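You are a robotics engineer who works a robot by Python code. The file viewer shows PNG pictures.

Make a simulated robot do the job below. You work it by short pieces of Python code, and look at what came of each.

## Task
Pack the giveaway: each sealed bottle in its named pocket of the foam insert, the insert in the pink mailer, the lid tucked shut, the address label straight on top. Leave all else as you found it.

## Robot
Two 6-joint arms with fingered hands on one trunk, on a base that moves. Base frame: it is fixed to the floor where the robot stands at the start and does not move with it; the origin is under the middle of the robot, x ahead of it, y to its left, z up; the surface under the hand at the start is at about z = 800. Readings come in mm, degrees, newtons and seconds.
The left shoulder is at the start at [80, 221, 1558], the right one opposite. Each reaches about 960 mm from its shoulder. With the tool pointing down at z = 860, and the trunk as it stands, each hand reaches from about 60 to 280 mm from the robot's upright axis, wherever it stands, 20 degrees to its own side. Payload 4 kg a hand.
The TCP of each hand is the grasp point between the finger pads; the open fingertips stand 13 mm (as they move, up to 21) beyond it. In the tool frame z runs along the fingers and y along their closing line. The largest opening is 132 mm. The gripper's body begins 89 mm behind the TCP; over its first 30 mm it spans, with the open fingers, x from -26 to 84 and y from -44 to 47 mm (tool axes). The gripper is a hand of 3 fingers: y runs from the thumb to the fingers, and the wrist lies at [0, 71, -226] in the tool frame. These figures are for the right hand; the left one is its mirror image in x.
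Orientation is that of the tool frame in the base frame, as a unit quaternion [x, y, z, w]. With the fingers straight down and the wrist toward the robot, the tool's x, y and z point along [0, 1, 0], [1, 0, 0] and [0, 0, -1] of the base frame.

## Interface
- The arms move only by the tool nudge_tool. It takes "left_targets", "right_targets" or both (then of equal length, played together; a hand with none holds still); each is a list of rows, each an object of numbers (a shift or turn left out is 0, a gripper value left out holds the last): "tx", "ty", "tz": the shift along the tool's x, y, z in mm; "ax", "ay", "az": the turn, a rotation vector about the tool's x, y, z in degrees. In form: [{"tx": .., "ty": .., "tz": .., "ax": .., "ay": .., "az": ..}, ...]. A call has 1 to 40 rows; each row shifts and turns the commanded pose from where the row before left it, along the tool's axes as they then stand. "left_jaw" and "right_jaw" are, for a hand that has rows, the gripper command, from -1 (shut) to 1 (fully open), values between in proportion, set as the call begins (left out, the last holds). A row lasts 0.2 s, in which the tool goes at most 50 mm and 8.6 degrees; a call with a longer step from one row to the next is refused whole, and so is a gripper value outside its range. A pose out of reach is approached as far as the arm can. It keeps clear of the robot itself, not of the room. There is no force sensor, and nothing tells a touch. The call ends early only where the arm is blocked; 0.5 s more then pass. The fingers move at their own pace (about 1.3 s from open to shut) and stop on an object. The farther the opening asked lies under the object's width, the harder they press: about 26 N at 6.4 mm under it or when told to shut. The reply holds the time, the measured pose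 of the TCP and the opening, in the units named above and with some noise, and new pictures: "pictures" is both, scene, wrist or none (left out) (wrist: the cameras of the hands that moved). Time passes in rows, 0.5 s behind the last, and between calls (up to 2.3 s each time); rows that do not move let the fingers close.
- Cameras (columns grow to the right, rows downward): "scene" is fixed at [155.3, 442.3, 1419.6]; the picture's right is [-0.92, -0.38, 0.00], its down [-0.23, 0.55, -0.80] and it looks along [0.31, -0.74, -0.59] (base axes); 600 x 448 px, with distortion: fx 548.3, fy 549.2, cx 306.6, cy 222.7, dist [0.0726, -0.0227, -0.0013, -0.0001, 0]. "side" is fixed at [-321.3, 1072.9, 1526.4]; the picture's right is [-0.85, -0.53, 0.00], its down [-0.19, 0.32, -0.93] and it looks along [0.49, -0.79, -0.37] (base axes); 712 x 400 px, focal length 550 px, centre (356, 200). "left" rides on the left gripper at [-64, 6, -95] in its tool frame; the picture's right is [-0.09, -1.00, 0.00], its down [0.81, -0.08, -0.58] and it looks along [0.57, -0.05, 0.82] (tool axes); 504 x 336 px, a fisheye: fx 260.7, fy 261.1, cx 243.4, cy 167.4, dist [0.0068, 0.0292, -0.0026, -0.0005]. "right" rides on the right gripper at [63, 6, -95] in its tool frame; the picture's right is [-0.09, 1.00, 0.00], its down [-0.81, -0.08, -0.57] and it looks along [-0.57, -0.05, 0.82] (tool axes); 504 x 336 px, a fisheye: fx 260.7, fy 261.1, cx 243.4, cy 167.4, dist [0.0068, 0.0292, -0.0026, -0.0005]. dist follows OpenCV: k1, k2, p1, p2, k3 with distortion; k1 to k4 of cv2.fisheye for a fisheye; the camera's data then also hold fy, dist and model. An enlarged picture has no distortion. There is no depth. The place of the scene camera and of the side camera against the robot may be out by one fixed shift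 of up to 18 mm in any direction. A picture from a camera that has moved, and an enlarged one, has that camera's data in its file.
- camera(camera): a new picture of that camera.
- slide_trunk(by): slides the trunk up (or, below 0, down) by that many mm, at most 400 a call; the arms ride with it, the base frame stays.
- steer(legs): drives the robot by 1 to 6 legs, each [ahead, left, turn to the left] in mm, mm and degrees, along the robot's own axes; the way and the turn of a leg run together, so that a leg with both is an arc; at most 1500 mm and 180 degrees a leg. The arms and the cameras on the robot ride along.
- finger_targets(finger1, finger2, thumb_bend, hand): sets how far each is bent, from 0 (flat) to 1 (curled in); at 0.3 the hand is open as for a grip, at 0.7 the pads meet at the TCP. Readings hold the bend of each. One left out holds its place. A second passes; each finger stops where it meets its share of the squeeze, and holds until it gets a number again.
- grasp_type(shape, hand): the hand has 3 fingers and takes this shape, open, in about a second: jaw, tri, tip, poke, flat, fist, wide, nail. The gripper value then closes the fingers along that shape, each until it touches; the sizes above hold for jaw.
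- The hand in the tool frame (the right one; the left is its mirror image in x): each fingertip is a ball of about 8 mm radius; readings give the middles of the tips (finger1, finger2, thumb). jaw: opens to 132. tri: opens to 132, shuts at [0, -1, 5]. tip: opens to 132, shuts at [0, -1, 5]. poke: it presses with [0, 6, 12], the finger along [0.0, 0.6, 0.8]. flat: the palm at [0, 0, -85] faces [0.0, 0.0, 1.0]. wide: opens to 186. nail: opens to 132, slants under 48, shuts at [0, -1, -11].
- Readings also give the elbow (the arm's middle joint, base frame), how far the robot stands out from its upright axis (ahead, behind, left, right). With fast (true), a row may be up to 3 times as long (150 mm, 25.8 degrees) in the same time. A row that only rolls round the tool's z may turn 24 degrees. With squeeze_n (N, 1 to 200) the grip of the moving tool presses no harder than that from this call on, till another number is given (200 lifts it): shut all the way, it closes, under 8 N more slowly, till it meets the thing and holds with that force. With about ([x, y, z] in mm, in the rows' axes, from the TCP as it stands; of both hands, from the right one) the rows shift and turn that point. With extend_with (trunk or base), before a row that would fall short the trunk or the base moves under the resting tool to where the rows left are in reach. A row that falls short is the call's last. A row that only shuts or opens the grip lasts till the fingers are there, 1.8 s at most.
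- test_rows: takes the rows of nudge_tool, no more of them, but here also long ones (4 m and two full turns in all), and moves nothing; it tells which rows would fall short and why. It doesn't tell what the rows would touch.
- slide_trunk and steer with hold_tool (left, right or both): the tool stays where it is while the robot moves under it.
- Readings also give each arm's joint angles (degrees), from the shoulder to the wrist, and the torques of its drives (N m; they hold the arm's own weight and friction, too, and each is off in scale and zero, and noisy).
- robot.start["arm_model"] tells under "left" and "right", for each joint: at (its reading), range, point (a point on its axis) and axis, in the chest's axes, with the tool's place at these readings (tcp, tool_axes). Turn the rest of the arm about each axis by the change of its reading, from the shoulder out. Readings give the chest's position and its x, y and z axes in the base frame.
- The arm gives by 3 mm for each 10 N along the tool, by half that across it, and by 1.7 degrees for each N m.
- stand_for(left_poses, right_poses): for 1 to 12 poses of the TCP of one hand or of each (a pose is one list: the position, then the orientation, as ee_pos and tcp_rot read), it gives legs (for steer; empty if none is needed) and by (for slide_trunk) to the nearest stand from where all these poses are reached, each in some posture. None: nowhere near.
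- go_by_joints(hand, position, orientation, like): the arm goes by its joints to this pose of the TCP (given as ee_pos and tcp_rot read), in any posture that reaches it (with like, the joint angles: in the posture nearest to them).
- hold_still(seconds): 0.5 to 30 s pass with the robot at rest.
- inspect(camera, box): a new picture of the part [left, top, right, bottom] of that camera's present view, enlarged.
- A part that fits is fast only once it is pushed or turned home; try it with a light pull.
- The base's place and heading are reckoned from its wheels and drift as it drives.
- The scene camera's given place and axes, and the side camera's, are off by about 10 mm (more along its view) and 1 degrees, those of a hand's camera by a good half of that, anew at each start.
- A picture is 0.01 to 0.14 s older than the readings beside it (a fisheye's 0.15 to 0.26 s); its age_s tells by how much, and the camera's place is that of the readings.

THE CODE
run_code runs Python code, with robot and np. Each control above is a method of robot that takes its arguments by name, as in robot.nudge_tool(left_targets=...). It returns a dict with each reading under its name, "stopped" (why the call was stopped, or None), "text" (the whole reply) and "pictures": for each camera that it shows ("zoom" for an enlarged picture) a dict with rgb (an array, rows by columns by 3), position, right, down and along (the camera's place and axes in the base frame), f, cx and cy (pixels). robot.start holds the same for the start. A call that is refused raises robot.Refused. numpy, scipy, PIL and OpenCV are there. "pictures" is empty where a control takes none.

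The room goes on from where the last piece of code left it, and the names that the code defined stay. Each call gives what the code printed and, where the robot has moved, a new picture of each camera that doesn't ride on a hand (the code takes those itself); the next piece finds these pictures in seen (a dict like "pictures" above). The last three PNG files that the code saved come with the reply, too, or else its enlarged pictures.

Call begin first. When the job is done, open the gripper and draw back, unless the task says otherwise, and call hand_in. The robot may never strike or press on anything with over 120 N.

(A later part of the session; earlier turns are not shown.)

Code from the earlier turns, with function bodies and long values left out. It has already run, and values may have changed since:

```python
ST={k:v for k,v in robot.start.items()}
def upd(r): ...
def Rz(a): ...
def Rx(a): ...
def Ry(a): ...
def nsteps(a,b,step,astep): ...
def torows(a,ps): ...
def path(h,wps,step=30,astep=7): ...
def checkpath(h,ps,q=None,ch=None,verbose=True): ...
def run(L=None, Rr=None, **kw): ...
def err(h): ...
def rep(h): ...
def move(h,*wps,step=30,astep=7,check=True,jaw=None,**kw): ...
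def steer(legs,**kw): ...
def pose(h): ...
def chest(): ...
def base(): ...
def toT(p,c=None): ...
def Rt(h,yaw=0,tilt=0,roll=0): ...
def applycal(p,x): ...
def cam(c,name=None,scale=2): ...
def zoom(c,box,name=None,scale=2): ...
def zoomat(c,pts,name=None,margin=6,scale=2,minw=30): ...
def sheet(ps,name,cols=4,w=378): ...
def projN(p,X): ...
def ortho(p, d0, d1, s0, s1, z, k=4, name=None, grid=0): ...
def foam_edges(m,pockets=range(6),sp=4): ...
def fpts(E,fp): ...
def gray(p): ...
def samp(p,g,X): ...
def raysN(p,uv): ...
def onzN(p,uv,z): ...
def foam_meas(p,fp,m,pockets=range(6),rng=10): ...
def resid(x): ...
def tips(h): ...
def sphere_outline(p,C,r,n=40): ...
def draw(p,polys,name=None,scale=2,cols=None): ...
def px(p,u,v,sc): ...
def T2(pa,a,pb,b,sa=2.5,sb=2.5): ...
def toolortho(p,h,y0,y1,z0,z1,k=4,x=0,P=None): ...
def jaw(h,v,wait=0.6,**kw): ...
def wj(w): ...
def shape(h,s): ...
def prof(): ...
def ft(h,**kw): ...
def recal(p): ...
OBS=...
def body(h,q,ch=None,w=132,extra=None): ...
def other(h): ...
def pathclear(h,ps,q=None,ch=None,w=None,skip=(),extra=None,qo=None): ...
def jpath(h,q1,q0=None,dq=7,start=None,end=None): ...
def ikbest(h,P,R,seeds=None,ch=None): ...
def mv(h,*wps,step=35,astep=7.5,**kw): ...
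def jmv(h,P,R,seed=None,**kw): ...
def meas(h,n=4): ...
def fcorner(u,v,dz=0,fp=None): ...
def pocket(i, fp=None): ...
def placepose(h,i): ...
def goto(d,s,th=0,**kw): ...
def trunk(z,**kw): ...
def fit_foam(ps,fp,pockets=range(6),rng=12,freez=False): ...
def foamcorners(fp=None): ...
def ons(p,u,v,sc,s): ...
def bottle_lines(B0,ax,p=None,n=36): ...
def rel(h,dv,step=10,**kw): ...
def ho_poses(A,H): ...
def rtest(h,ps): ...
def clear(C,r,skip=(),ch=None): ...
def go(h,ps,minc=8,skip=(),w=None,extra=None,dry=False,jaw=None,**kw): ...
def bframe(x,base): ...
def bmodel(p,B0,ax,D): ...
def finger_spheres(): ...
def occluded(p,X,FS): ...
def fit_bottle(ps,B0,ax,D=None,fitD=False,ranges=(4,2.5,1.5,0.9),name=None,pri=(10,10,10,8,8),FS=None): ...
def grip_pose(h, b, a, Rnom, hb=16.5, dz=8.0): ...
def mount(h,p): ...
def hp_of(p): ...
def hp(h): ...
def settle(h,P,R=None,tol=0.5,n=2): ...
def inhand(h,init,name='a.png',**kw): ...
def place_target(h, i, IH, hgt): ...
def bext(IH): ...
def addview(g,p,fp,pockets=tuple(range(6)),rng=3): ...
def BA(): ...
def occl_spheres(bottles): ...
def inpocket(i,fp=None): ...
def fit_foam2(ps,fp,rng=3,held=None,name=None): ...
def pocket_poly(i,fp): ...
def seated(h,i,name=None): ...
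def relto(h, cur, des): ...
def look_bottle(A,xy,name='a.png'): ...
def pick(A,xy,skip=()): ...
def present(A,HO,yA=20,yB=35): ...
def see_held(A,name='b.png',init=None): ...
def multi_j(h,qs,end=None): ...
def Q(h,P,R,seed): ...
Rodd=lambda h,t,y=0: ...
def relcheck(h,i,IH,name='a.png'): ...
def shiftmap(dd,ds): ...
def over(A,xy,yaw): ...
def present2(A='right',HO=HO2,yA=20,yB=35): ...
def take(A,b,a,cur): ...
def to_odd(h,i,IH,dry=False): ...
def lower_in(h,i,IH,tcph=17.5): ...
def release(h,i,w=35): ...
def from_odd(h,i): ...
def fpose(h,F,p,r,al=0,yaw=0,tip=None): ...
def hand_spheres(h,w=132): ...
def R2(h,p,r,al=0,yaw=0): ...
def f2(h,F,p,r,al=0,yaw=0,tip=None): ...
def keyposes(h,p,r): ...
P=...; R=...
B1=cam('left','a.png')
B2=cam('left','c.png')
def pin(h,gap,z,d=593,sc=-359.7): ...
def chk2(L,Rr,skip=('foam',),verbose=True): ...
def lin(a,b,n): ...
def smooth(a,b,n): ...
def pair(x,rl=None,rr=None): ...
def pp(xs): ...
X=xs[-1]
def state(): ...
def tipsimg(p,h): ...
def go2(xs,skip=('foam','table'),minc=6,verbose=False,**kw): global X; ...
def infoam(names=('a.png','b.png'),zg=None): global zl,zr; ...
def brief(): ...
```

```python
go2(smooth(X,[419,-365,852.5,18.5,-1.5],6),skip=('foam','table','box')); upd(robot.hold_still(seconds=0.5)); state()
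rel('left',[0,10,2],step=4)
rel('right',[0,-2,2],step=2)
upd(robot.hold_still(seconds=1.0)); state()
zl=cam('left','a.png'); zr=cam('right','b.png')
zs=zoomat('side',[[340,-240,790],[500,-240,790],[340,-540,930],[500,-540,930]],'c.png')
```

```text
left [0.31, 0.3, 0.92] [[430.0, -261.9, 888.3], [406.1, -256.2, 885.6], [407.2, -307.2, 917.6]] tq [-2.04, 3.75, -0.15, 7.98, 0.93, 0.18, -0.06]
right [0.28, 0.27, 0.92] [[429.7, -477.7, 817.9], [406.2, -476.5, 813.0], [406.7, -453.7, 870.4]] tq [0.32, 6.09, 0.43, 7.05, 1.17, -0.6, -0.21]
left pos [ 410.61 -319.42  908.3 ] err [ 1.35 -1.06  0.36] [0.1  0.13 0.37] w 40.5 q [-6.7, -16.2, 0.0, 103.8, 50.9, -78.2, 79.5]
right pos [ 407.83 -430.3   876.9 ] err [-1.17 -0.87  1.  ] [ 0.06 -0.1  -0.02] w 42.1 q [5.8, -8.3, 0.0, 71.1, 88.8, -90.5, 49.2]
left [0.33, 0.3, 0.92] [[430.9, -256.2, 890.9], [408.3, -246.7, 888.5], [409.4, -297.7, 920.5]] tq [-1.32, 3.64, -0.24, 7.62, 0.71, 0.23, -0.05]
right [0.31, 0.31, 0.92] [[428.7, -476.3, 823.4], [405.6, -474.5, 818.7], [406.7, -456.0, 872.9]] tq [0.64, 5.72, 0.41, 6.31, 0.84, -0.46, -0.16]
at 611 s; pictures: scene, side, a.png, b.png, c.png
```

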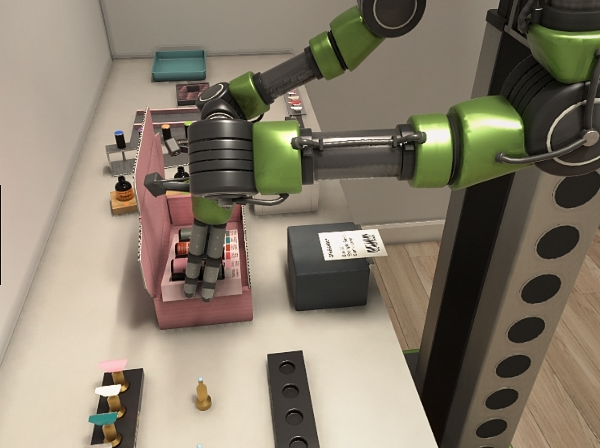

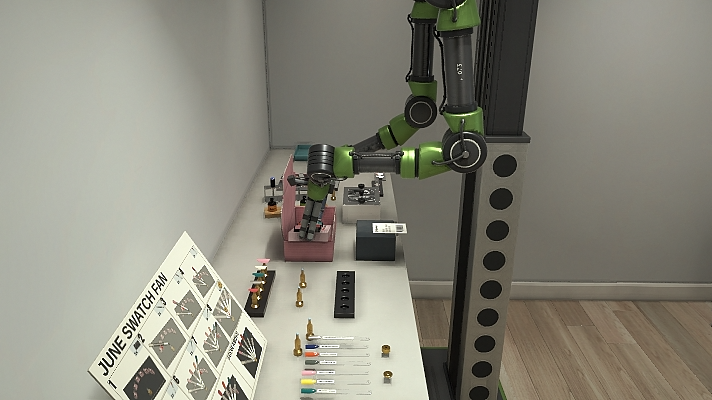

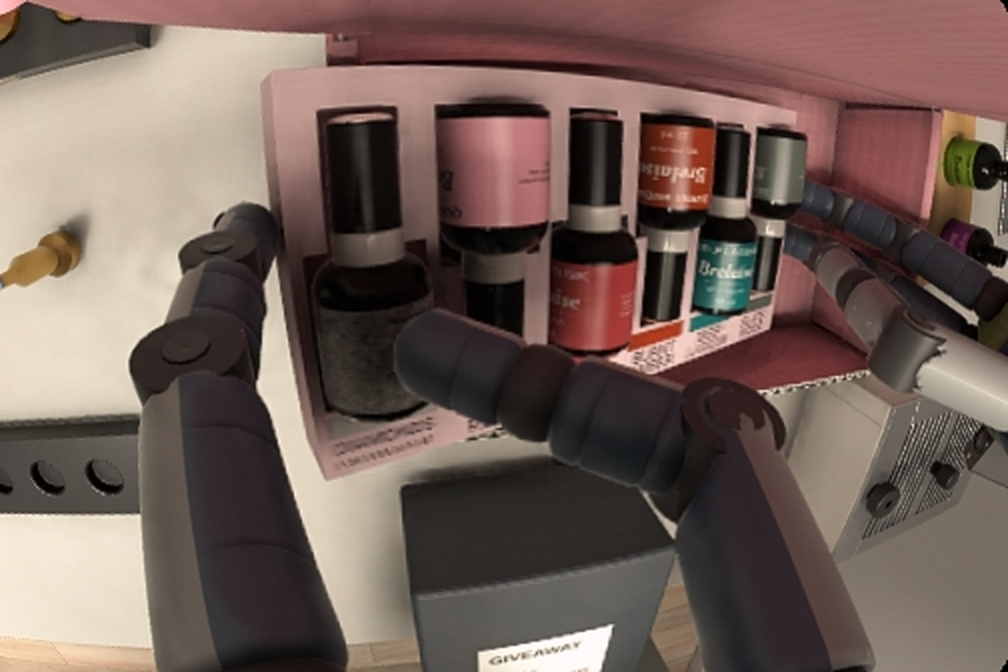

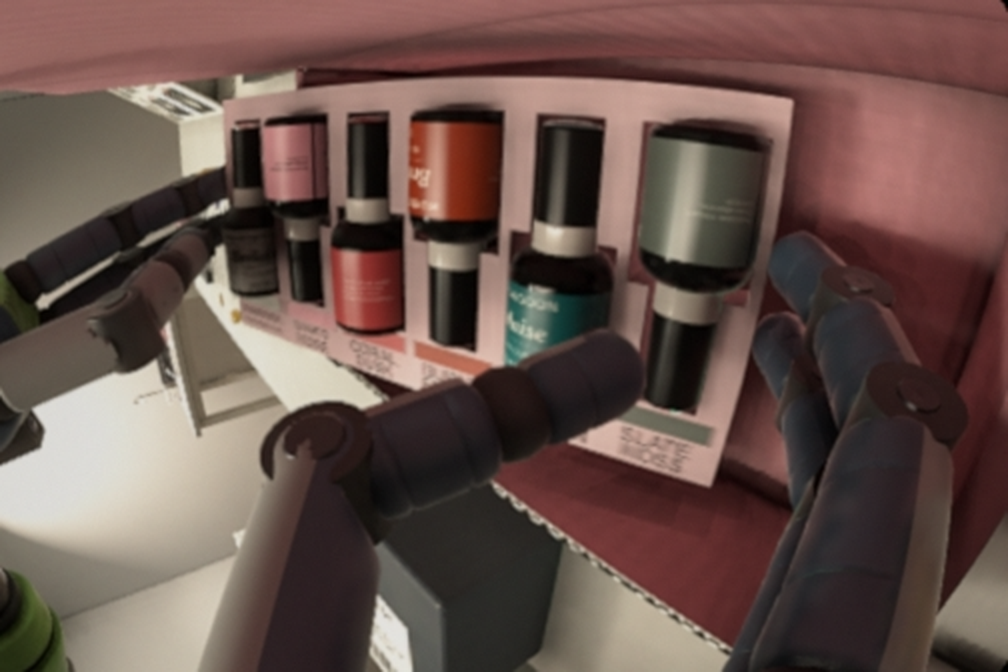

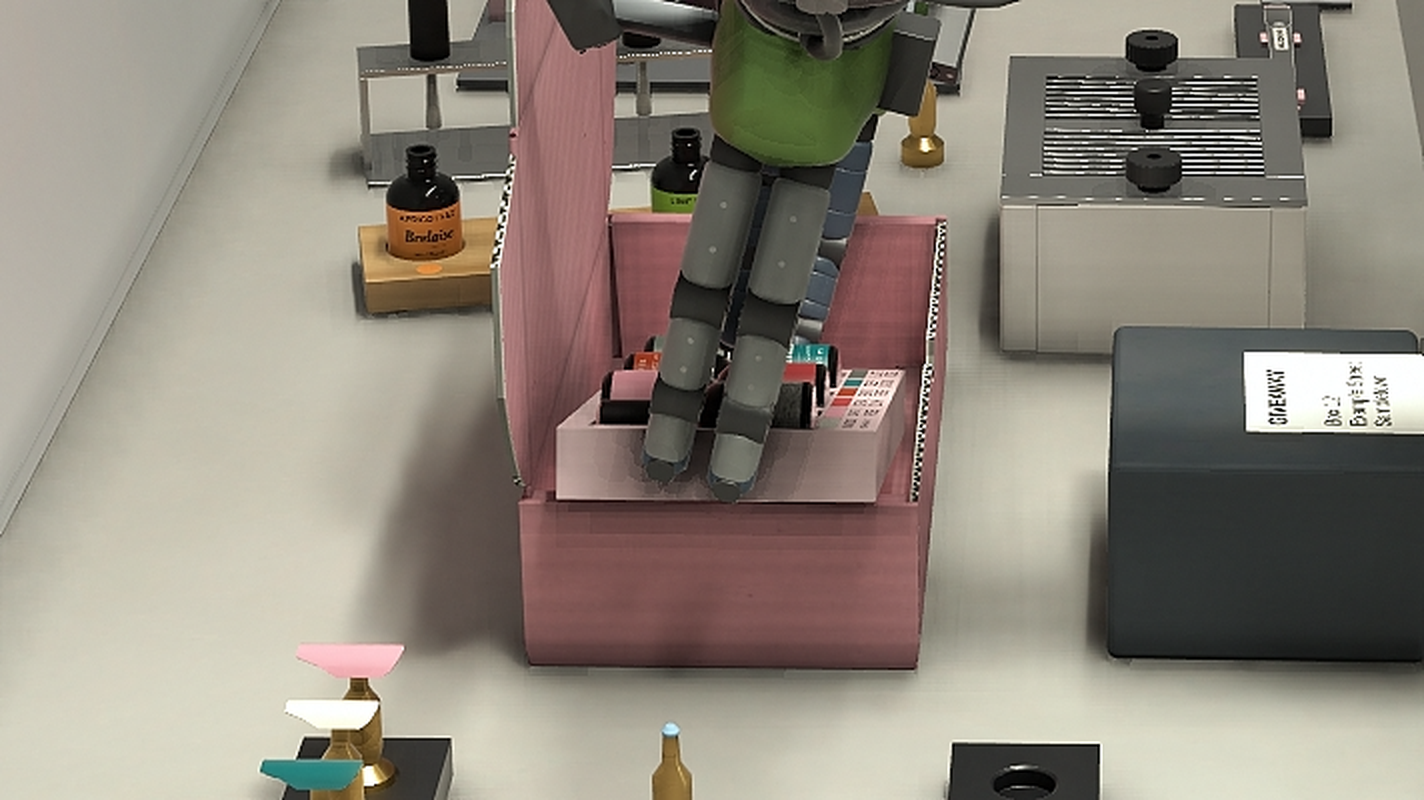

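```python
upd(robot.hold_still(seconds=2.0)); state()
ft('left',finger1=0.3,finger2=0.3); state()
ft('right',finger1=0.3,finger2=0.3); upd(robot.hold_still(seconds=1.0)); state()
zl=cam('left','a.png'); zr=cam('right','b.png')
zs=zoomat('side',[[340,-240,790],[500,-240,790],[340,-540,930],[500,-540,930]],'c.png')
```

```text
left [0.33, 0.3, 0.92] [[430.9, -256.2, 890.9], [408.3, -246.7, 888.5], [409.4, -297.7, 920.5]] tq [-1.12, 3.08, 0.13, 7.87, 0.67, 0.17, -0.06]
right [0.31, 0.31, 0.92] [[428.6, -476.2, 823.3], [405.5, -474.5, 818.6], [406.6, -456.0, 872.8]] tq [0.76, 5.77, 0.48, 6.43, 0.85, -0.42, -0.19]
{'finger1': 0.3, 'finger2': 0.3} [0.3, 0.3, 0.92] [[-12.5, 74.4, 4.8], [11.8, 74.2, 4.8], [-0.2, 19.0, -16.1]]
left [0.3, 0.3, 0.92] [[432.2, -248.4, 894.0], [408.6, -246.8, 888.4], [409.4, -297.8, 920.5]] tq [-0.87, 3.44, -0.04, 7.84, 0.61, 0.19, -0.1]
right [0.31, 0.31, 0.92] [[428.6, -476.2, 823.3], [405.5, -474.5, 818.6], [406.6, -456.0, 872.8]] tq [0.68, 5.86, 0.34, 6.45, 0.88, -0.43, -0.18]
{'finger1': 0.3, 'finger2': 0.3} [0.3, 0.3, 0.92] [[12.3, 74.1, 4.4], [-12.1, 74.4, 4.8], [0.0, 19.8, -16.9]]
left [0.3, 0.3, 0.92] [[432.2, -248.4, 893.9], [408.6, -246.8, 888.4], [409.5, -297.7, 920.5]] tq [-1.0, 3.26, 0.16, 7.72, 0.66, 0.2, -0.06]
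right [0.3, 0.3, 0.92] [[429.5, -476.7, 822.0], [406.1, -475.2, 816.2], [406.6, -455.8, 873.0]] tq [0.77, 5.64, 0.59, 6.12, 0.73, -0.32, -0.18]
at 616 s; pictures: scene, side, a.png, b.png, c.png
```

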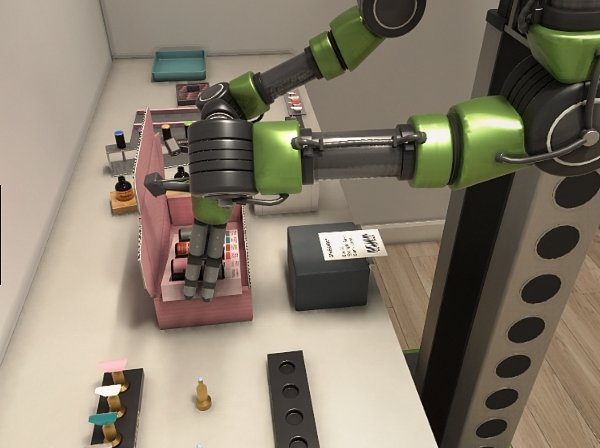

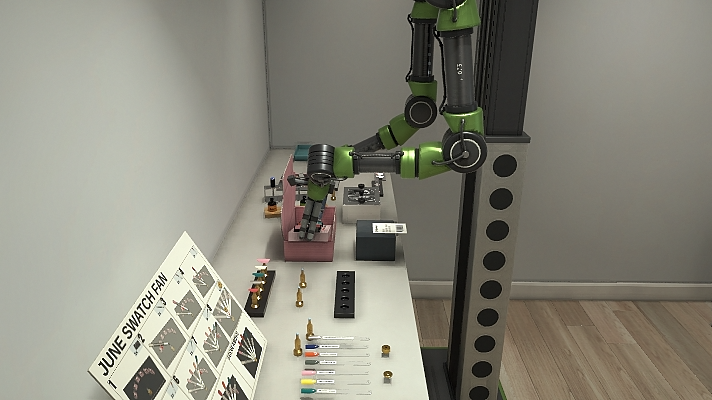

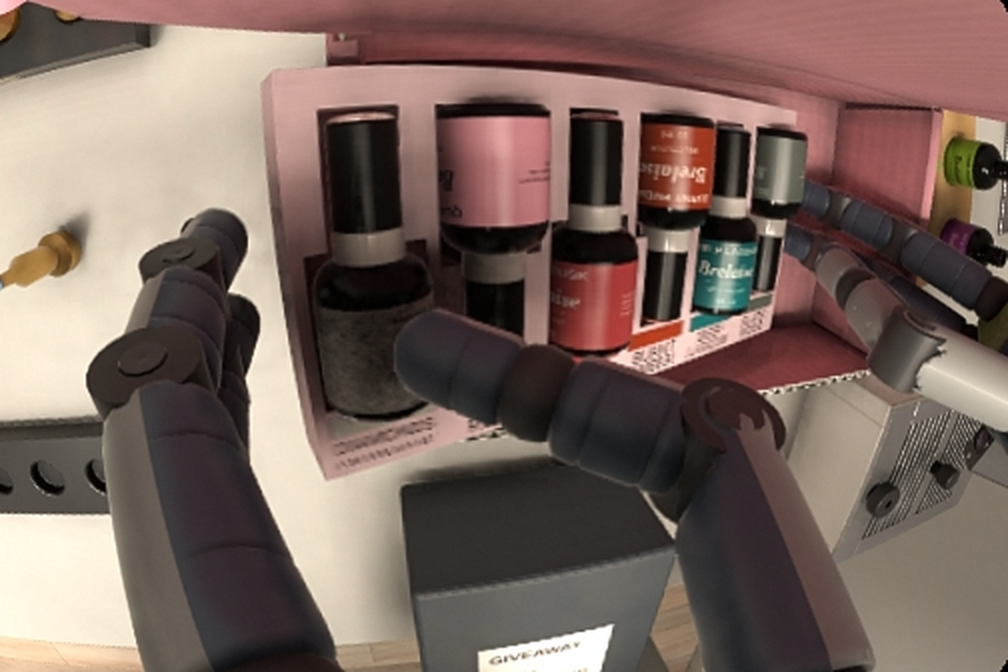

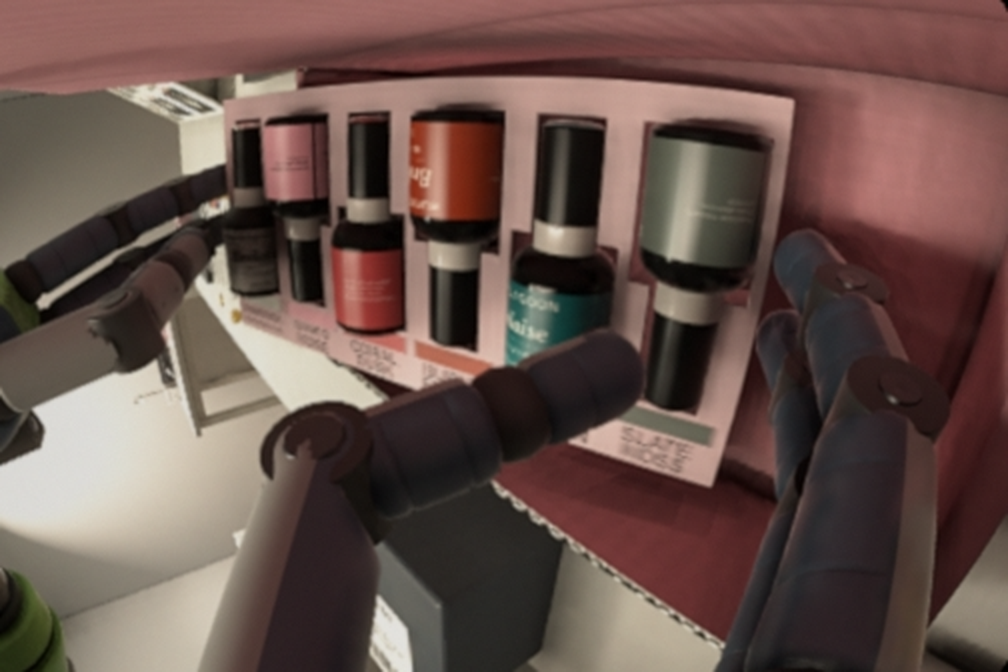

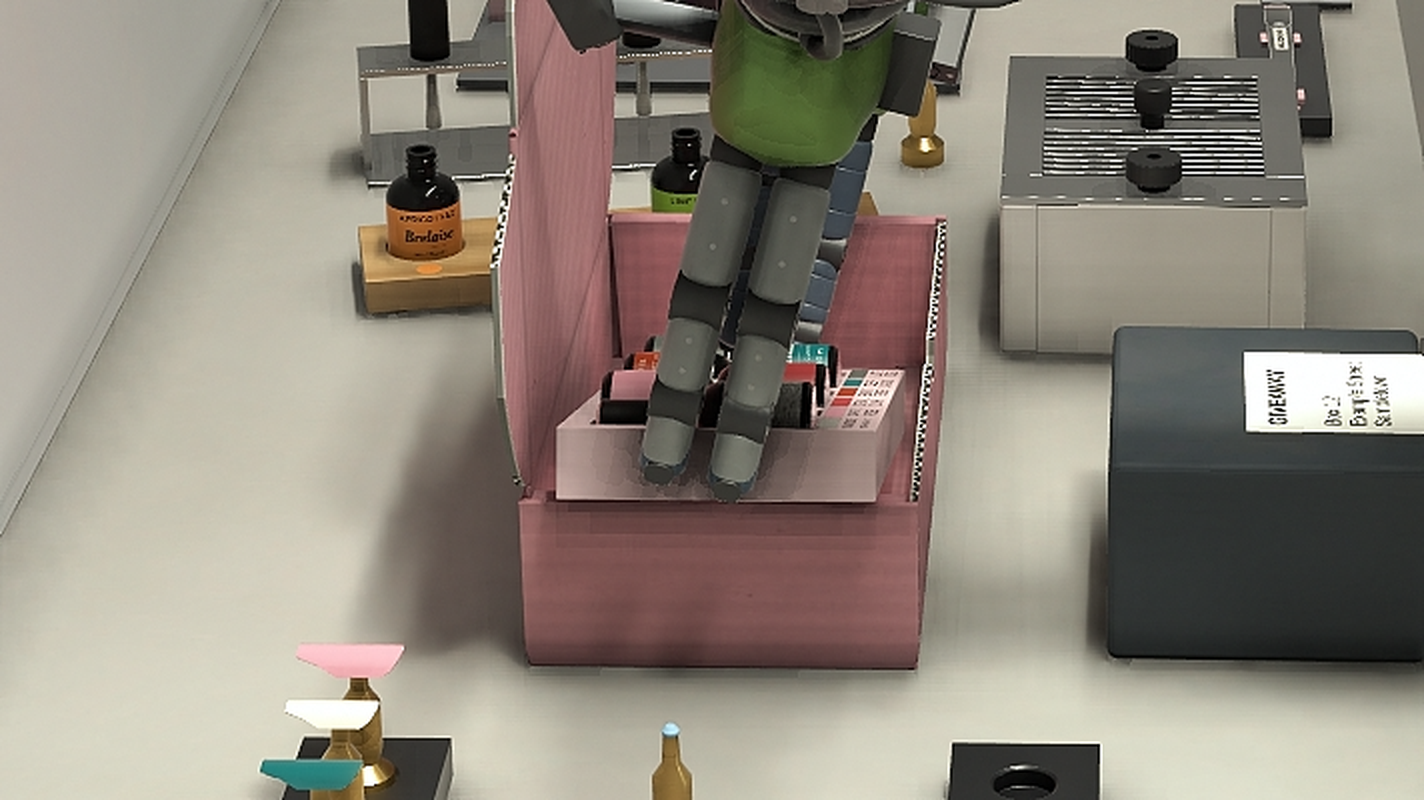

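```python
OBS['box']=((348,483),(-533,-274),(798,861)); OBS['lid']=((479,485),(-520,-286),(858,1040)); OBS['dflap']=((479,485),(-572,-234),(858,975))
del OBS['foam']
mv('right',f2('right',(416,-482,842),14,46),f2('right',(415,-495,885),14,40),f2('right',(412,-540,890),17,28),step=8,astep=3,skip=('box','table'),minc=6)
upd(robot.hold_still(seconds=0.6))
zr=cam('right','b.png')
ortho(zr,330,500,-580,-380,860,k=5,name='a.png',grid=10)
print(np.round(tipsimg(zr,'right'),1))
```

```text
right rows 13 ik 0.0 jump 3 q [  6. -18.   0. 100.  69. -87.  65.] {'dflap': 9, 'lid': 9, 'dust': 51, 'openb': 53} 
right pos [ 398.44 -475.39  927.7 ] err [-2.11  1.62  0.26] [ 0.32 -0.09 -0.13] w 44.5 q [6.4, -18.6, 0.0, 101.1, 69.5, -86.8, 64.8]
[[ 398.8 -540.5  886.1]
 [ 421.8 -540.6  893.2]]
at 620 s; pictures: scene, side, b.png, a.png
```

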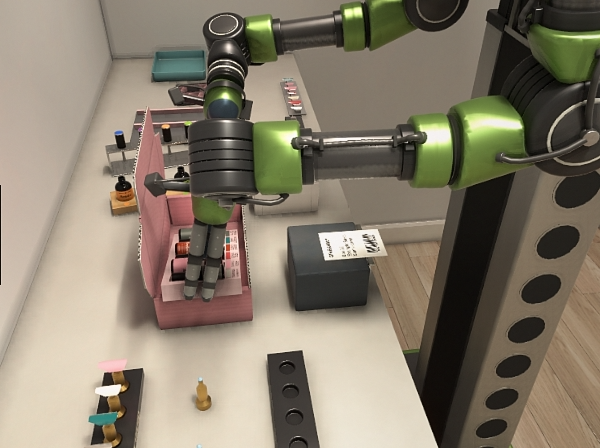

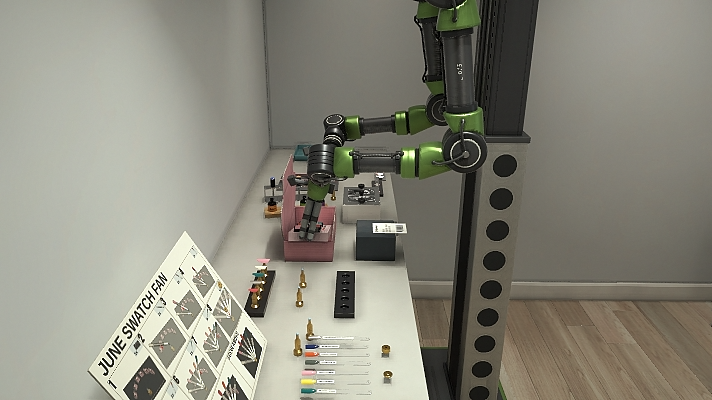

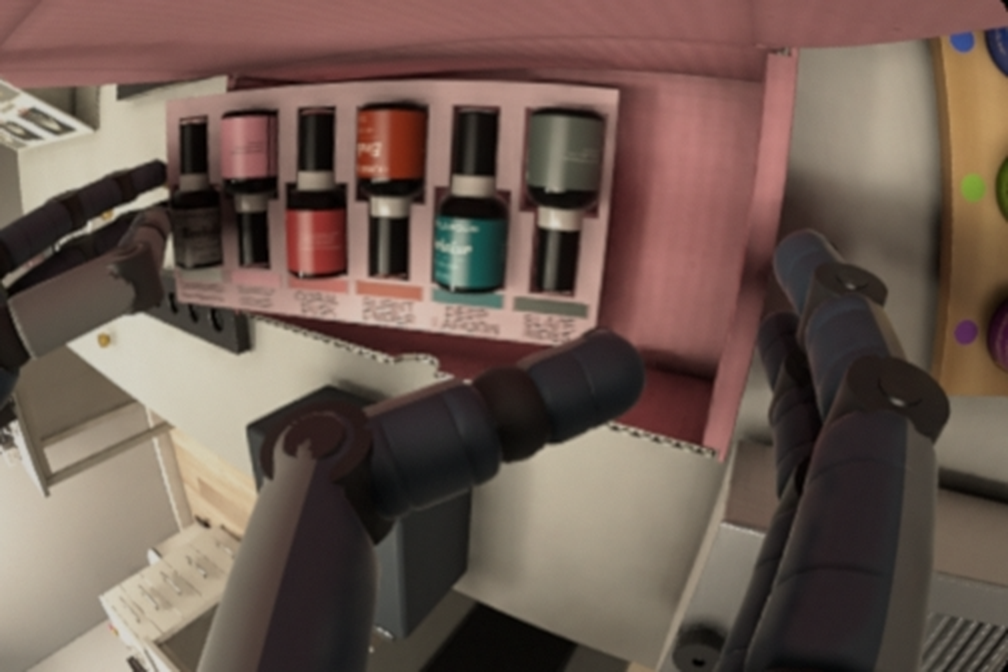

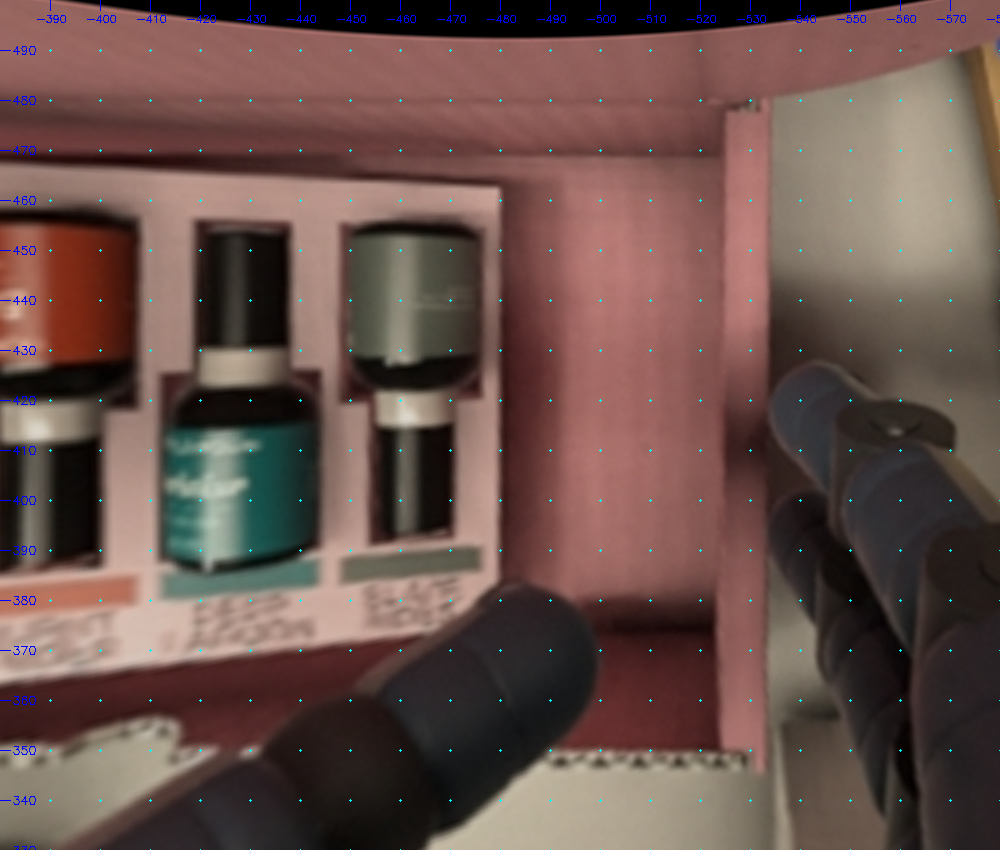

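```python
mv('right',f2('right',(412,-545,875),17,28),f2('right',(412,-545,842),17,28),f2('right',(412,-540.5,842),17,28),step=8,astep=3,skip=('box','table'),minc=6)
from scipy.optimize import least_squares
from scipy.ndimage import map_coordinates, gaussian_filter
def fR(x): return Rz(x[3])@Rx(x[4])@Ry(x[5])
def ftop(x,uv,w=0):
    uv=np.atleast_2d(uv); return x[:3]+np.c_[uv,np.full(len(uv),w)]@fR(x).T
def rect_samples(a,b,sp=3,mg=3):
    S=[];N=[]
    for v in np.arange(-b+mg,b-mg+.1,sp):
        for sg in(-1,1): S.append((sg*a,v));N.append((sg,0))
    for u in np.arange(-a+mg,a-mg+.1,sp/2):
        for sg in(-1,1): S.append((u,sg*b));N.append((0,sg))
    return np.array(S),np.array(N,float)
def fit6(p,x0,rngs=(5,3,1.5),pri=(10,10,10,3,3,1),name=None,a=53,b=107.5):
    g=gaussian_filter(p['rgb'].astype(float),(0.6,0.6,0)); x=np.array(x0,float); S,N=rect_samples(a,b)
    H,W=g.shape[:2]
    for rg in rngs:
        ts=np.arange(-rg,rg+.01,0.15); obs=[];ss=[];nn=[]
        for s_,n_ in zip(S,N):
            uv=projN(p,ftop(x,s_+ts[:,None]*n_))
            if uv[:,0].min()<2 or uv[:,1].min()<2 or uv[:,0].max()>W-3 or uv[:,1].max()>H-3: continue
            c=np.stack([map_coordinates(g[...,k],[uv[:,1],uv[:,0]],order=1) for k in range(3)],1)
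            ins=c[:max(2,len(ts)//5)].mean(0)
            if not(ins[0]>ins[1]*1.1 and ins[0]>70): continue
            dg=np.linalg.norm(np.gradient(c,axis=0),axis=1); dg=gaussian_filter(dg,1.5); k=np.argmax(dg)
            pxs=np.linalg.norm(uv[-1]-uv[0])/(len(ts)-1)
            if k in(0,len(ts)-1) or dg[k]/pxs<4: continue
            obs.append(uv[k]); ss.append(s_); nn.append(n_)
        obs=np.array(obs);ss=np.array(ss);nn=np.array(nn); D=raysN(p,obs); C=np.array(p['position'])
        if isinstance(D,tuple): D=D[1]
        def res(y):
            R=fR(y); n=R[:,2]; t=((y[:3]-C)@n)/(D@n); Pl=(C+D*t[:,None]-y[:3])@R
            return np.r_[((Pl[:,:2]-ss)*nn).sum(1),(y-np.array(x0))/np.array(pri)*0.5]
        r=least_squares(res,x,loss='soft_l1' if rg>2 else 'cauchy',f_scale=0.3); x=r.x
    e=res(x)[:-6]
    print('fit6',np.round(x,2),'n',[int(((nn==k).all(1)&(abs(e)<0.6)).sum()) for k in ((1,0),(-1,0),(0,1),(0,-1))],'med',round(float(np.median(abs(e))),2))
    if name:
        cs=np.array([(a,b),(a,-b),(-a,-b),(-a,b),(a,b)],float); poly=np.vstack([np.linspace(cs[i],cs[i+1],20) for i in range(4)])
        e2=np.linspace((-a,b),(a,b),20)
        draw(p,[ftop(x,poly),ftop(x,e2,-24)],name)
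    return x
upd(robot.hold_still(seconds=0.6)); state()
zl=cam('left',None); zr=cam('right',None)
xg=np.array([414.5,-365.5,857.7,0,18.5,0])
xl=fit6(zl,xg,name='a.png'); xr=fit6(zr,xg,name='b.png')
print('E',ftop(xl,(0,107.5),-24),'right bottom',ftop(xl,(0,-107.5),-24),ftop(xr,(0,-107.5),-24))
print(tipsimg(zl,'left'),tipsimg(zr,'right'))
```

```text
right rows 8 ik 0.0 jump 2 q [  6. -15.   0.  90.  70. -84.  58.] {'openb': 15, 'lid': 26, 'dflap': 27, 'dust': 45} 
right pos [ 398.91 -478.62  879.1 ] err [-1.64 -1.11 -0.34] [ 0.05 -0.16 -0.08] w 44.5 q [6.7, -16.2, 0.0, 91.0, 69.9, -84.4, 57.4]
left [0.3, 0.3, 0.92] [[432.0, -248.4, 894.0], [408.4, -246.7, 888.5], [409.3, -297.7, 920.6]] tq [-1.15, 3.59, -0.34, 7.85, 0.66, 0.2, -0.1]
right [0.3, 0.3, 0.92] [[421.9, -541.5, 844.7], [398.8, -541.9, 837.5], [397.1, -504.0, 884.0]] tq [0.89, 4.03, 0.25, 7.01, 0.74, 0.0, -0.18]
fit6 [ 413.16 -365.4   859.9    -0.28   18.79   -0.5 ] n [70, 37, 57, 15] med 0.11
fit6 [ 413.9  -367.55  858.52   -0.18   18.85    0.38] n [65, 52, 17, 58] med 0.11
E [[ 413.91 -255.9   871.81]] right bottom [[ 412.91 -459.43  802.55]] [[ 413.45 -461.53  801.08]]
[[ 429.65 -248.49  894.11]
 [ 406.35 -246.84  888.59]] [[ 398.75 -541.43  837.1 ]
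 [ 421.69 -541.49  844.17]]
at 622 s; pictures: scene, side, a.png, b.png
```

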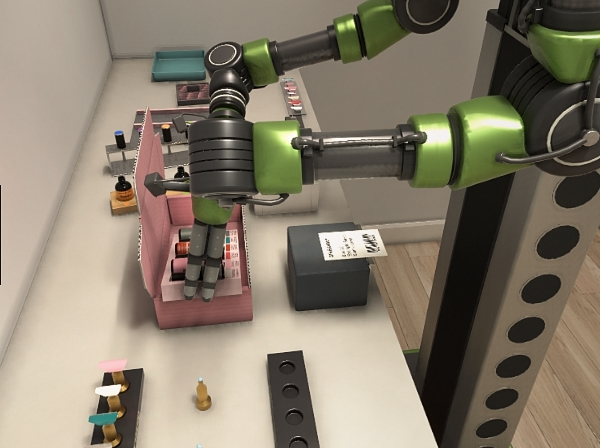

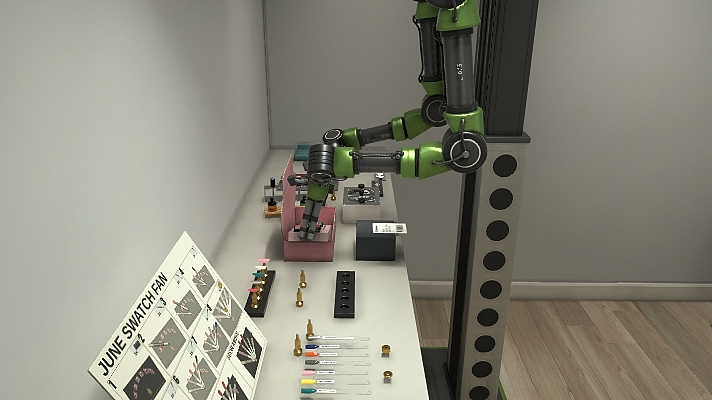

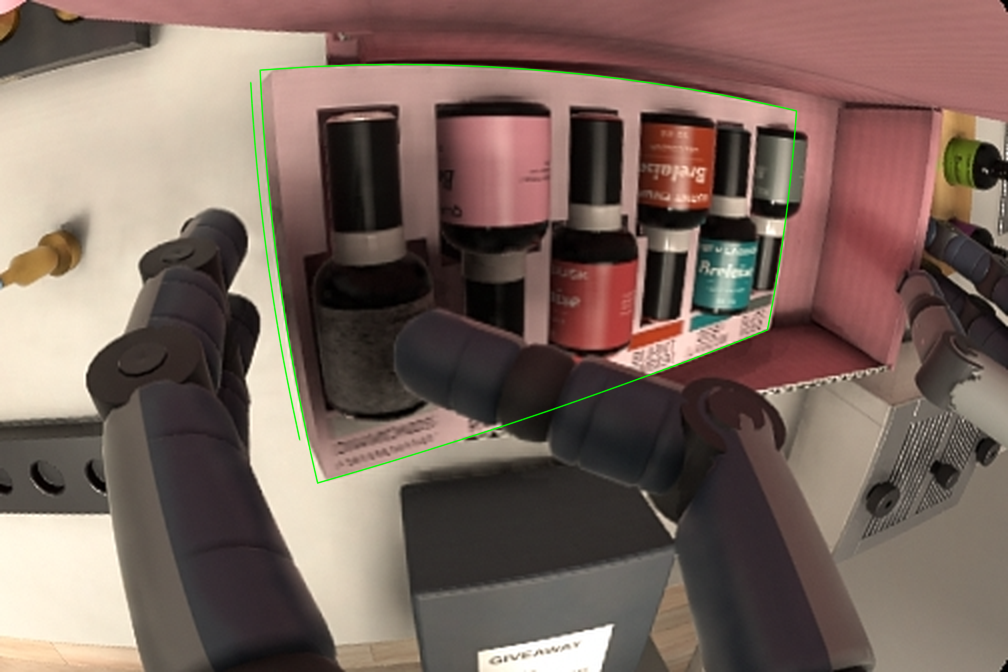

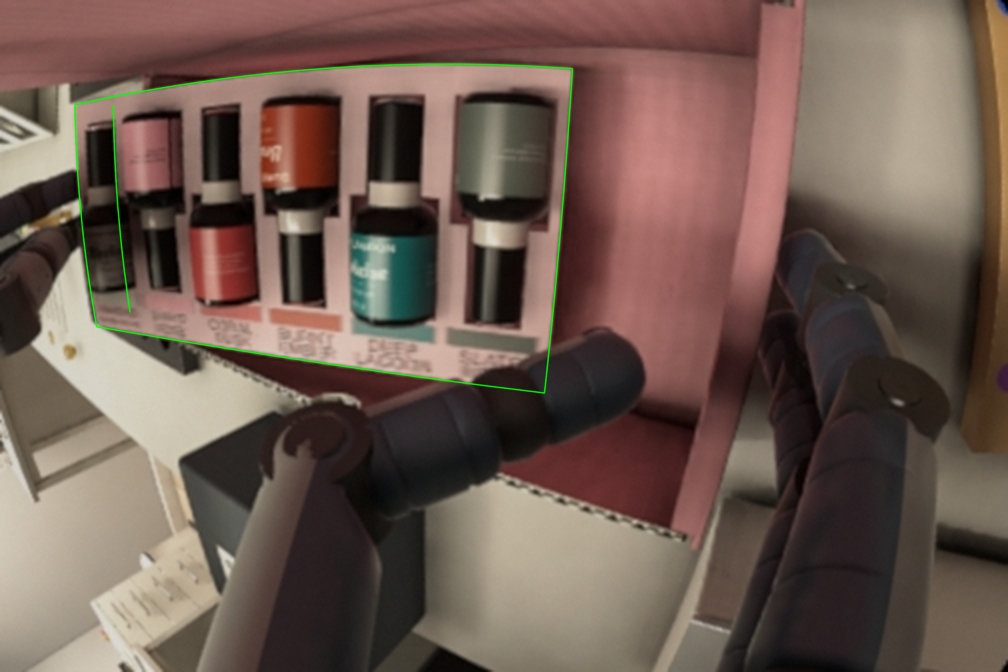

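```python
_old_hs=hand_spheres
CH_B=[0,0.3,0.37,0.49,0.62,0.7,0.92,1.0]
CH=np.array([[(66,-52),(85,-23),(97,-8)],[(61,-47),(70,-13),(74,5)],[(59,-46),(63,-13),(61,5)],[(56,-44),(53,-10),(43,5)],[(47,-39),(37,-6),(23,5)],[(42,-37),(24,-6),(8,5)],[(29,-34),(-1,-17),(-19,-16)],[(23,-35),(-12,-24),(-31,-29)]],float)
def chain(b): return np.array([[np.interp(b,CH_B,CH[:,i,k]) for k in (0,1)] for i in range(3)])
THUMB={'left':None,'right':None}
_C0={h:_old_hs(h,132) for h in('left','right')}
print(np.c_[_C0['left'][0],_C0['left'][1]].round(0).tolist())
BEND={'left':None,'right':None}
def hand_spheres(h,w=132):
    C,r=_C0[h]; m=(C[:,2]<-88)|(abs(C[:,0])>30); Cs=list(C[m]); rs=list(r[m])
    b=BEND[h] or ST[h+'_bend']; sx=-1 if h=='left' else 1
    for bb,x,sy in((b[0],12*sx,1),(b[1],-12*sx,1),(b[2],0,-1)):
        c=np.vstack([(30,-92),chain(bb)])
        for i,(n,ra) in enumerate(((4,11),(3,10),(2,9))):
            for k in range(1,n+1):
                p=c[i]+(c[i+1]-c[i])*k/n; Cs.append(np.array([x,sy*p[0],p[1]])); rs.append(8.5 if(i==2 and k==n) else (11 if k==n and i==0 else ra))
    return np.array(Cs),np.array(rs,float)
mv('right',f2('right',(412,-541.5,843),17,42),step=8,astep=3,skip=('box','table'),minc=6)
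mv('left',f2('left',(414,-225,900),15,3,-25),f2('left',(414,-222,905),15,3,-37),step=10,astep=4,skip=('box','table'),minc=6)
ft('left',finger1=0.35,finger2=0.35,thumb_bend=0.1); upd(robot.hold_still(seconds=2.5)); state()
P,R=pose('left'); print(((tips('left')-P)@R).round(1))
zl=cam('left','a.png')
```

```text
[[0.0, 16.0, -112.0, 31.0], [0.0, -16.0, -112.0, 31.0], [-69.0, 6.0, -114.0, 18.0], [-48.0, 6.0, -122.0, 14.0], [30.0, 0.0, -118.0, 17.0], [0.0, 15.0, -150.0, 34.0], [0.0, 40.0, -185.0, 38.0], [0.0, 71.0, -226.0, 52.0], [12.0, 74.0, 5.0, 8.0], [12.0, 72.0, -14.0, 9.0], [12.0, 60.0, -40.0, 10.0], [12.0, 40.0, -62.0, 10.0], [-12.0, 74.0, 5.0, 8.0], [-12.0, 72.0, -14.0, 9.0], [-12.0, 60.0, -40.0, 10.0], [-12.0, 40.0, -62.0, 10.0], [0.0, -74.0, 4.0, 8.0], [0.0, -68.0, -18.0, 10.0], [0.0, -62.0, -43.0, 11.0], [0.0, -42.0, -65.0, 10.0]]
right rows 5 ik 0.0 jump 3 q [  16.  -11.    0.   81.   78. -100.   51.] {'openb': -5, 'dflap': 25, 'lid': 29, 'dust': 43} 
Traceback (most recent call last):
  File "code120", line 18, in <module>
    mv('right',f2('right',(412,-541.5,843),17,42),step=8,astep=3,skip=('box','table'),minc=6)
    ~~^^^^^^^^^^^^^^^^^^^^^^^^^^^^^^^^^^^^^^^^^^^^^^^^^^^^^^^^^^^^^^^^^^^^^^^^^^^^^^^^^^^^^^^
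  File "code36", line 69, in mv
    def mv(h,*wps,step=35,astep=7.5,**kw): return go(h,path(h,wps,step,astep),**kw)
                                                  ~~^^^^^^^^^^^^^^^^^^^^^^^^^^^^^^^
  File "code49", line 18, in go
    if e>3 or j>30 or min(c.values())<minc or not ok: raise Exception('path not safe')
                                                      ^^^^^^^^^^^^^^^^^^^^^^^^^^^^^^^^
Exception: path not safe
at 622 s; pictures: scene, side
```

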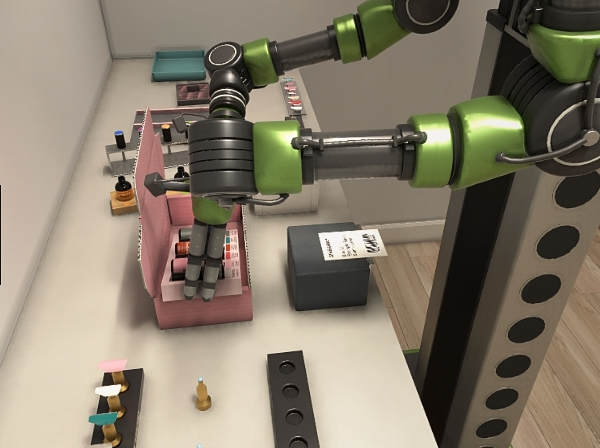

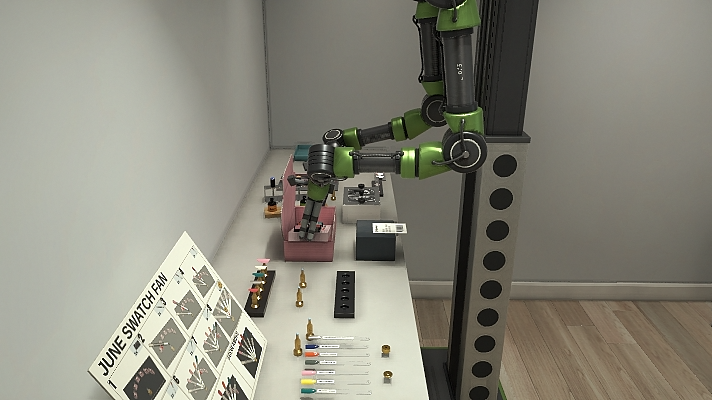

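```python
from PIL import Image
ortho(B1,370,520,-680,-520,865,k=4,name='a.png',grid=10); ortho(B2,370,520,-680,-520,865,k=4,name='b.png',grid=10); ortho(B2,370,520,-680,-520,820,k=4,name='c.png',grid=10)
```

```text
at 622 s; pictures: a.png, b.png, c.png
```

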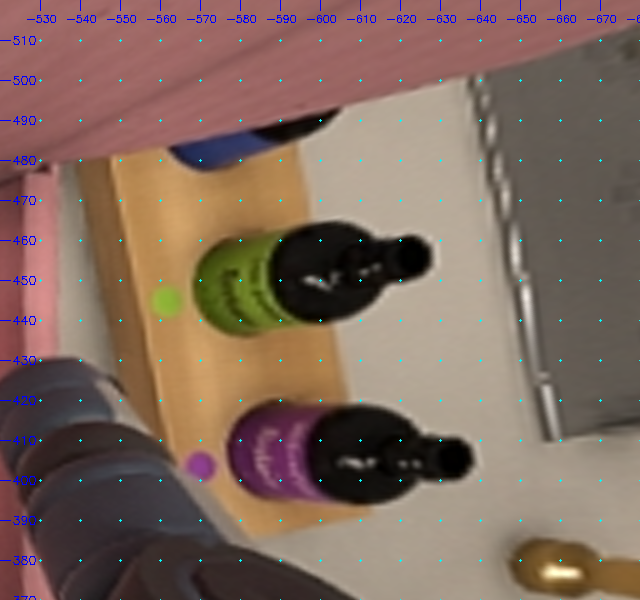

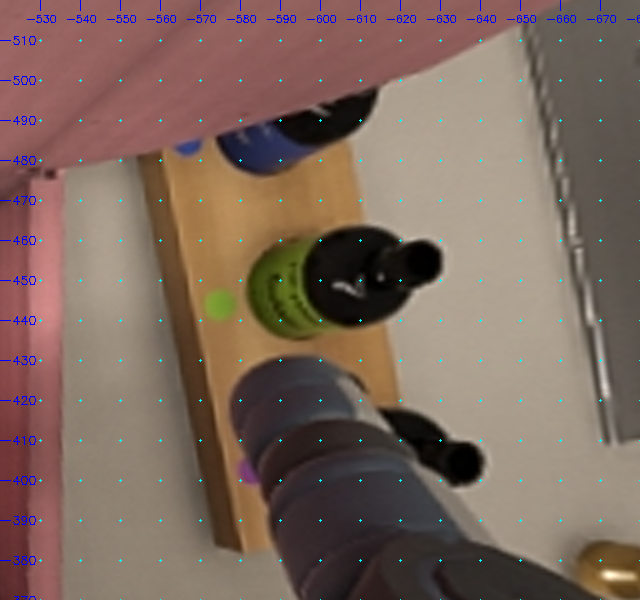

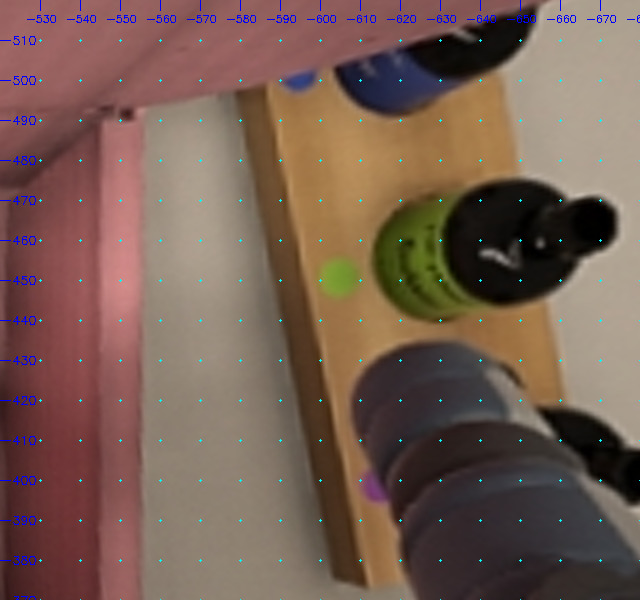

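```python
OBS['openb']=((388,490),(-660,-613),(798,863)); OBS['openb2']=((490,600),(-645,-593),(798,863)); OBS['wood']=((374,610),(-666,-572),(798,821))
mv('right',f2('right',(412,-541.5,843),17,42),step=8,astep=3,skip=('box','table'),minc=6)
mv('left',f2('left',(414,-225,900),15,3,-25),f2('left',(414,-222,905),15,3,-37),step=10,astep=4,skip=('box','table'),minc=6)
ft('left',finger1=0.35,finger2=0.35,thumb_bend=0.1); upd(robot.hold_still(seconds=2.5)); state()
P,R=pose('left'); print(((tips('left')-P)@R).round(1))
zl=cam('left','a.png')
```

```text
right rows 5 ik 0.0 jump 3 q [  16.  -11.    0.   81.   78. -100.   51.] {'dflap': 25, 'wood': 27, 'lid': 29, 'openb': 40} 
right pos [ 395.9  -490.16  892.  ] err [-0.54 -0.31 -1.91] [ 0.16  0.01 -0.12] w 44.5 q [16.6, -11.5, 0.0, 81.7, 78.0, -100.5, 51.0]
left rows 8 ik 0.0 jump 4 q [ 20. -15.   0.  97.  80. -98.  69.] {'lid': 9, 'dflap': 41, 'nails': 79, 'gold': 88} 
left pos [ 412.46 -275.9   956.4 ] err [ 0.75 -0.24  0.24] [-0.08 -0.25  0.09] w 45.1 q [20.3, -15.4, 0.0, 97.3, 80.0, -97.7, 68.3]
{'finger1': 0.35, 'finger2': 0.35, 'thumb_bend': 0.1} [0.35, 0.35, 0.29] [[-11.4, 66.4, 5.3], [12.6, 65.1, 6.4], [0.1, -80.1, 2.1]]
left [0.35, 0.35, 0.22] [[425.4, -227.2, 911.4], [402.5, -232.6, 906.4], [408.6, -344.6, 1023.3]] tq [-1.03, 3.04, 0.12, 7.3, 0.95, -0.01, -0.08]
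right [0.3, 0.3, 0.92] [[422.8, -541.7, 844.6], [399.7, -542.1, 837.4], [395.9, -516.0, 891.3]] tq [0.91, 4.9, 0.29, 6.61, 0.76, -0.18, -0.23]
[[-11.4  66.4   5.3]
 [ 12.6  65.1   6.4]
 [ -0.5 -95.7  -8.5]]
at 630 s; pictures: scene, side, a.png
```

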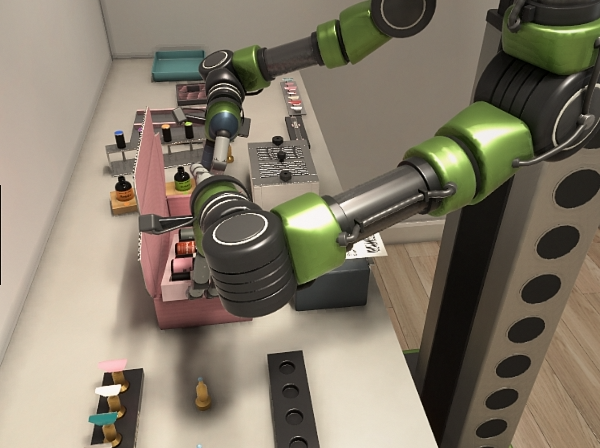

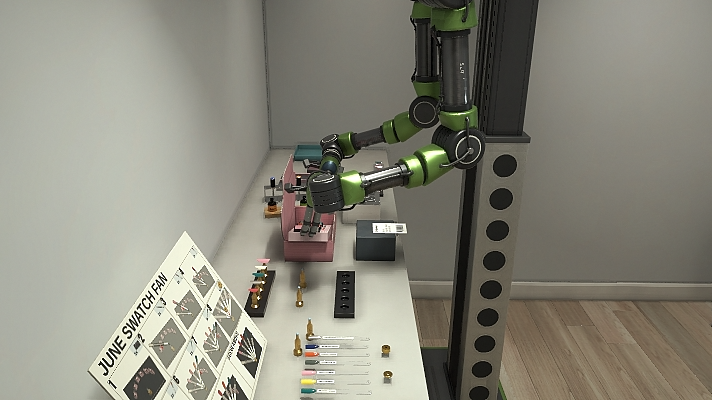

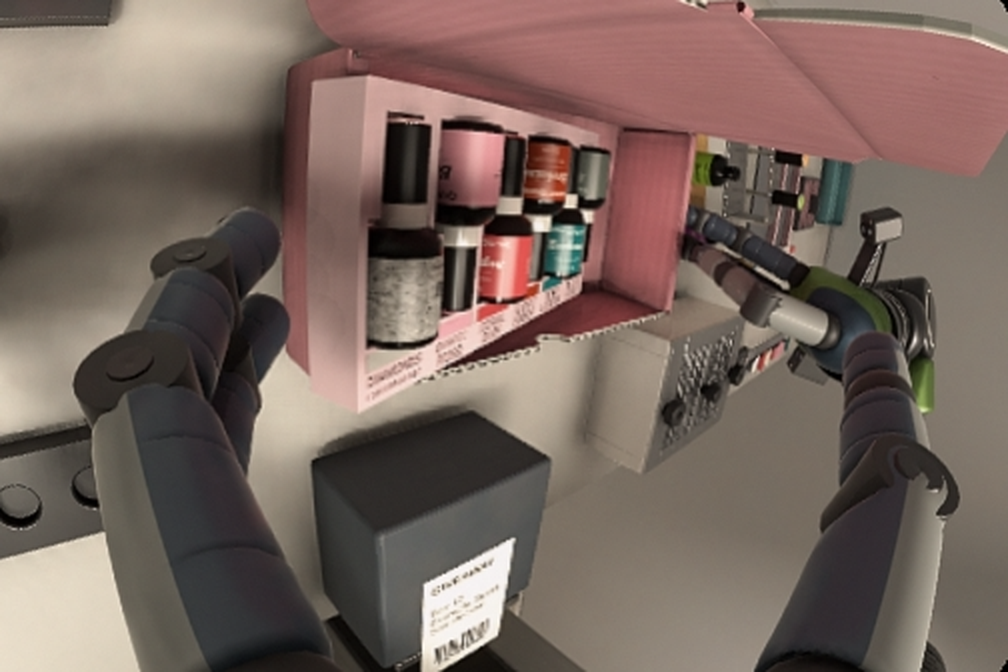

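```python
CH_B[0]=0.22
def fitcorn(p,pts,x0,pri=(10,10,10,1,1,0.5),sc=2):
    # pts: list of ((u,v,w),(col,row)) in the saved picture
    def res(y):
        e=[]
        for (u,v,w),(c,r_) in pts:
            e+=list((projN(p,ftop(y,(u,v),w))[0]-np.array([(c+0.5)/sc-0.5,(r_+0.5)/sc-0.5]))/0.5)
        return np.r_[e,(y-x0)/np.array(pri)]
    r=least_squares(res,x0); print('x',r.x.round(2),'res',res(r.x)[:-6].round(1)); return r.x
xl=fitcorn(zl,[((53,107.5,0),(369,74)),((-53,107.5,0),(360,412)),((53,107.5,-24),(312,82)),((-53,107.5,-24),(311,385))],xr)
print('E',ftop(xl,(0,107.5),-24))
o=toolortho(zl,'left',30,100,-70,25,k=7,x=-12)
print(type(o))
try:
    Image.fromarray(o).save('b.png')
except Exception as e:
    o.save('b.png')
```

```text
x [ 414.87 -371.1   856.92   -0.35   18.68    0.01] res [-0.8  1.1 -0.5 -2.7  0.9 -1.6  0.5  3.4]
E [[ 415.54 -261.58  868.6 ]]
<class 'numpy.ndarray'>
at 630 s; pictures: b.png
```

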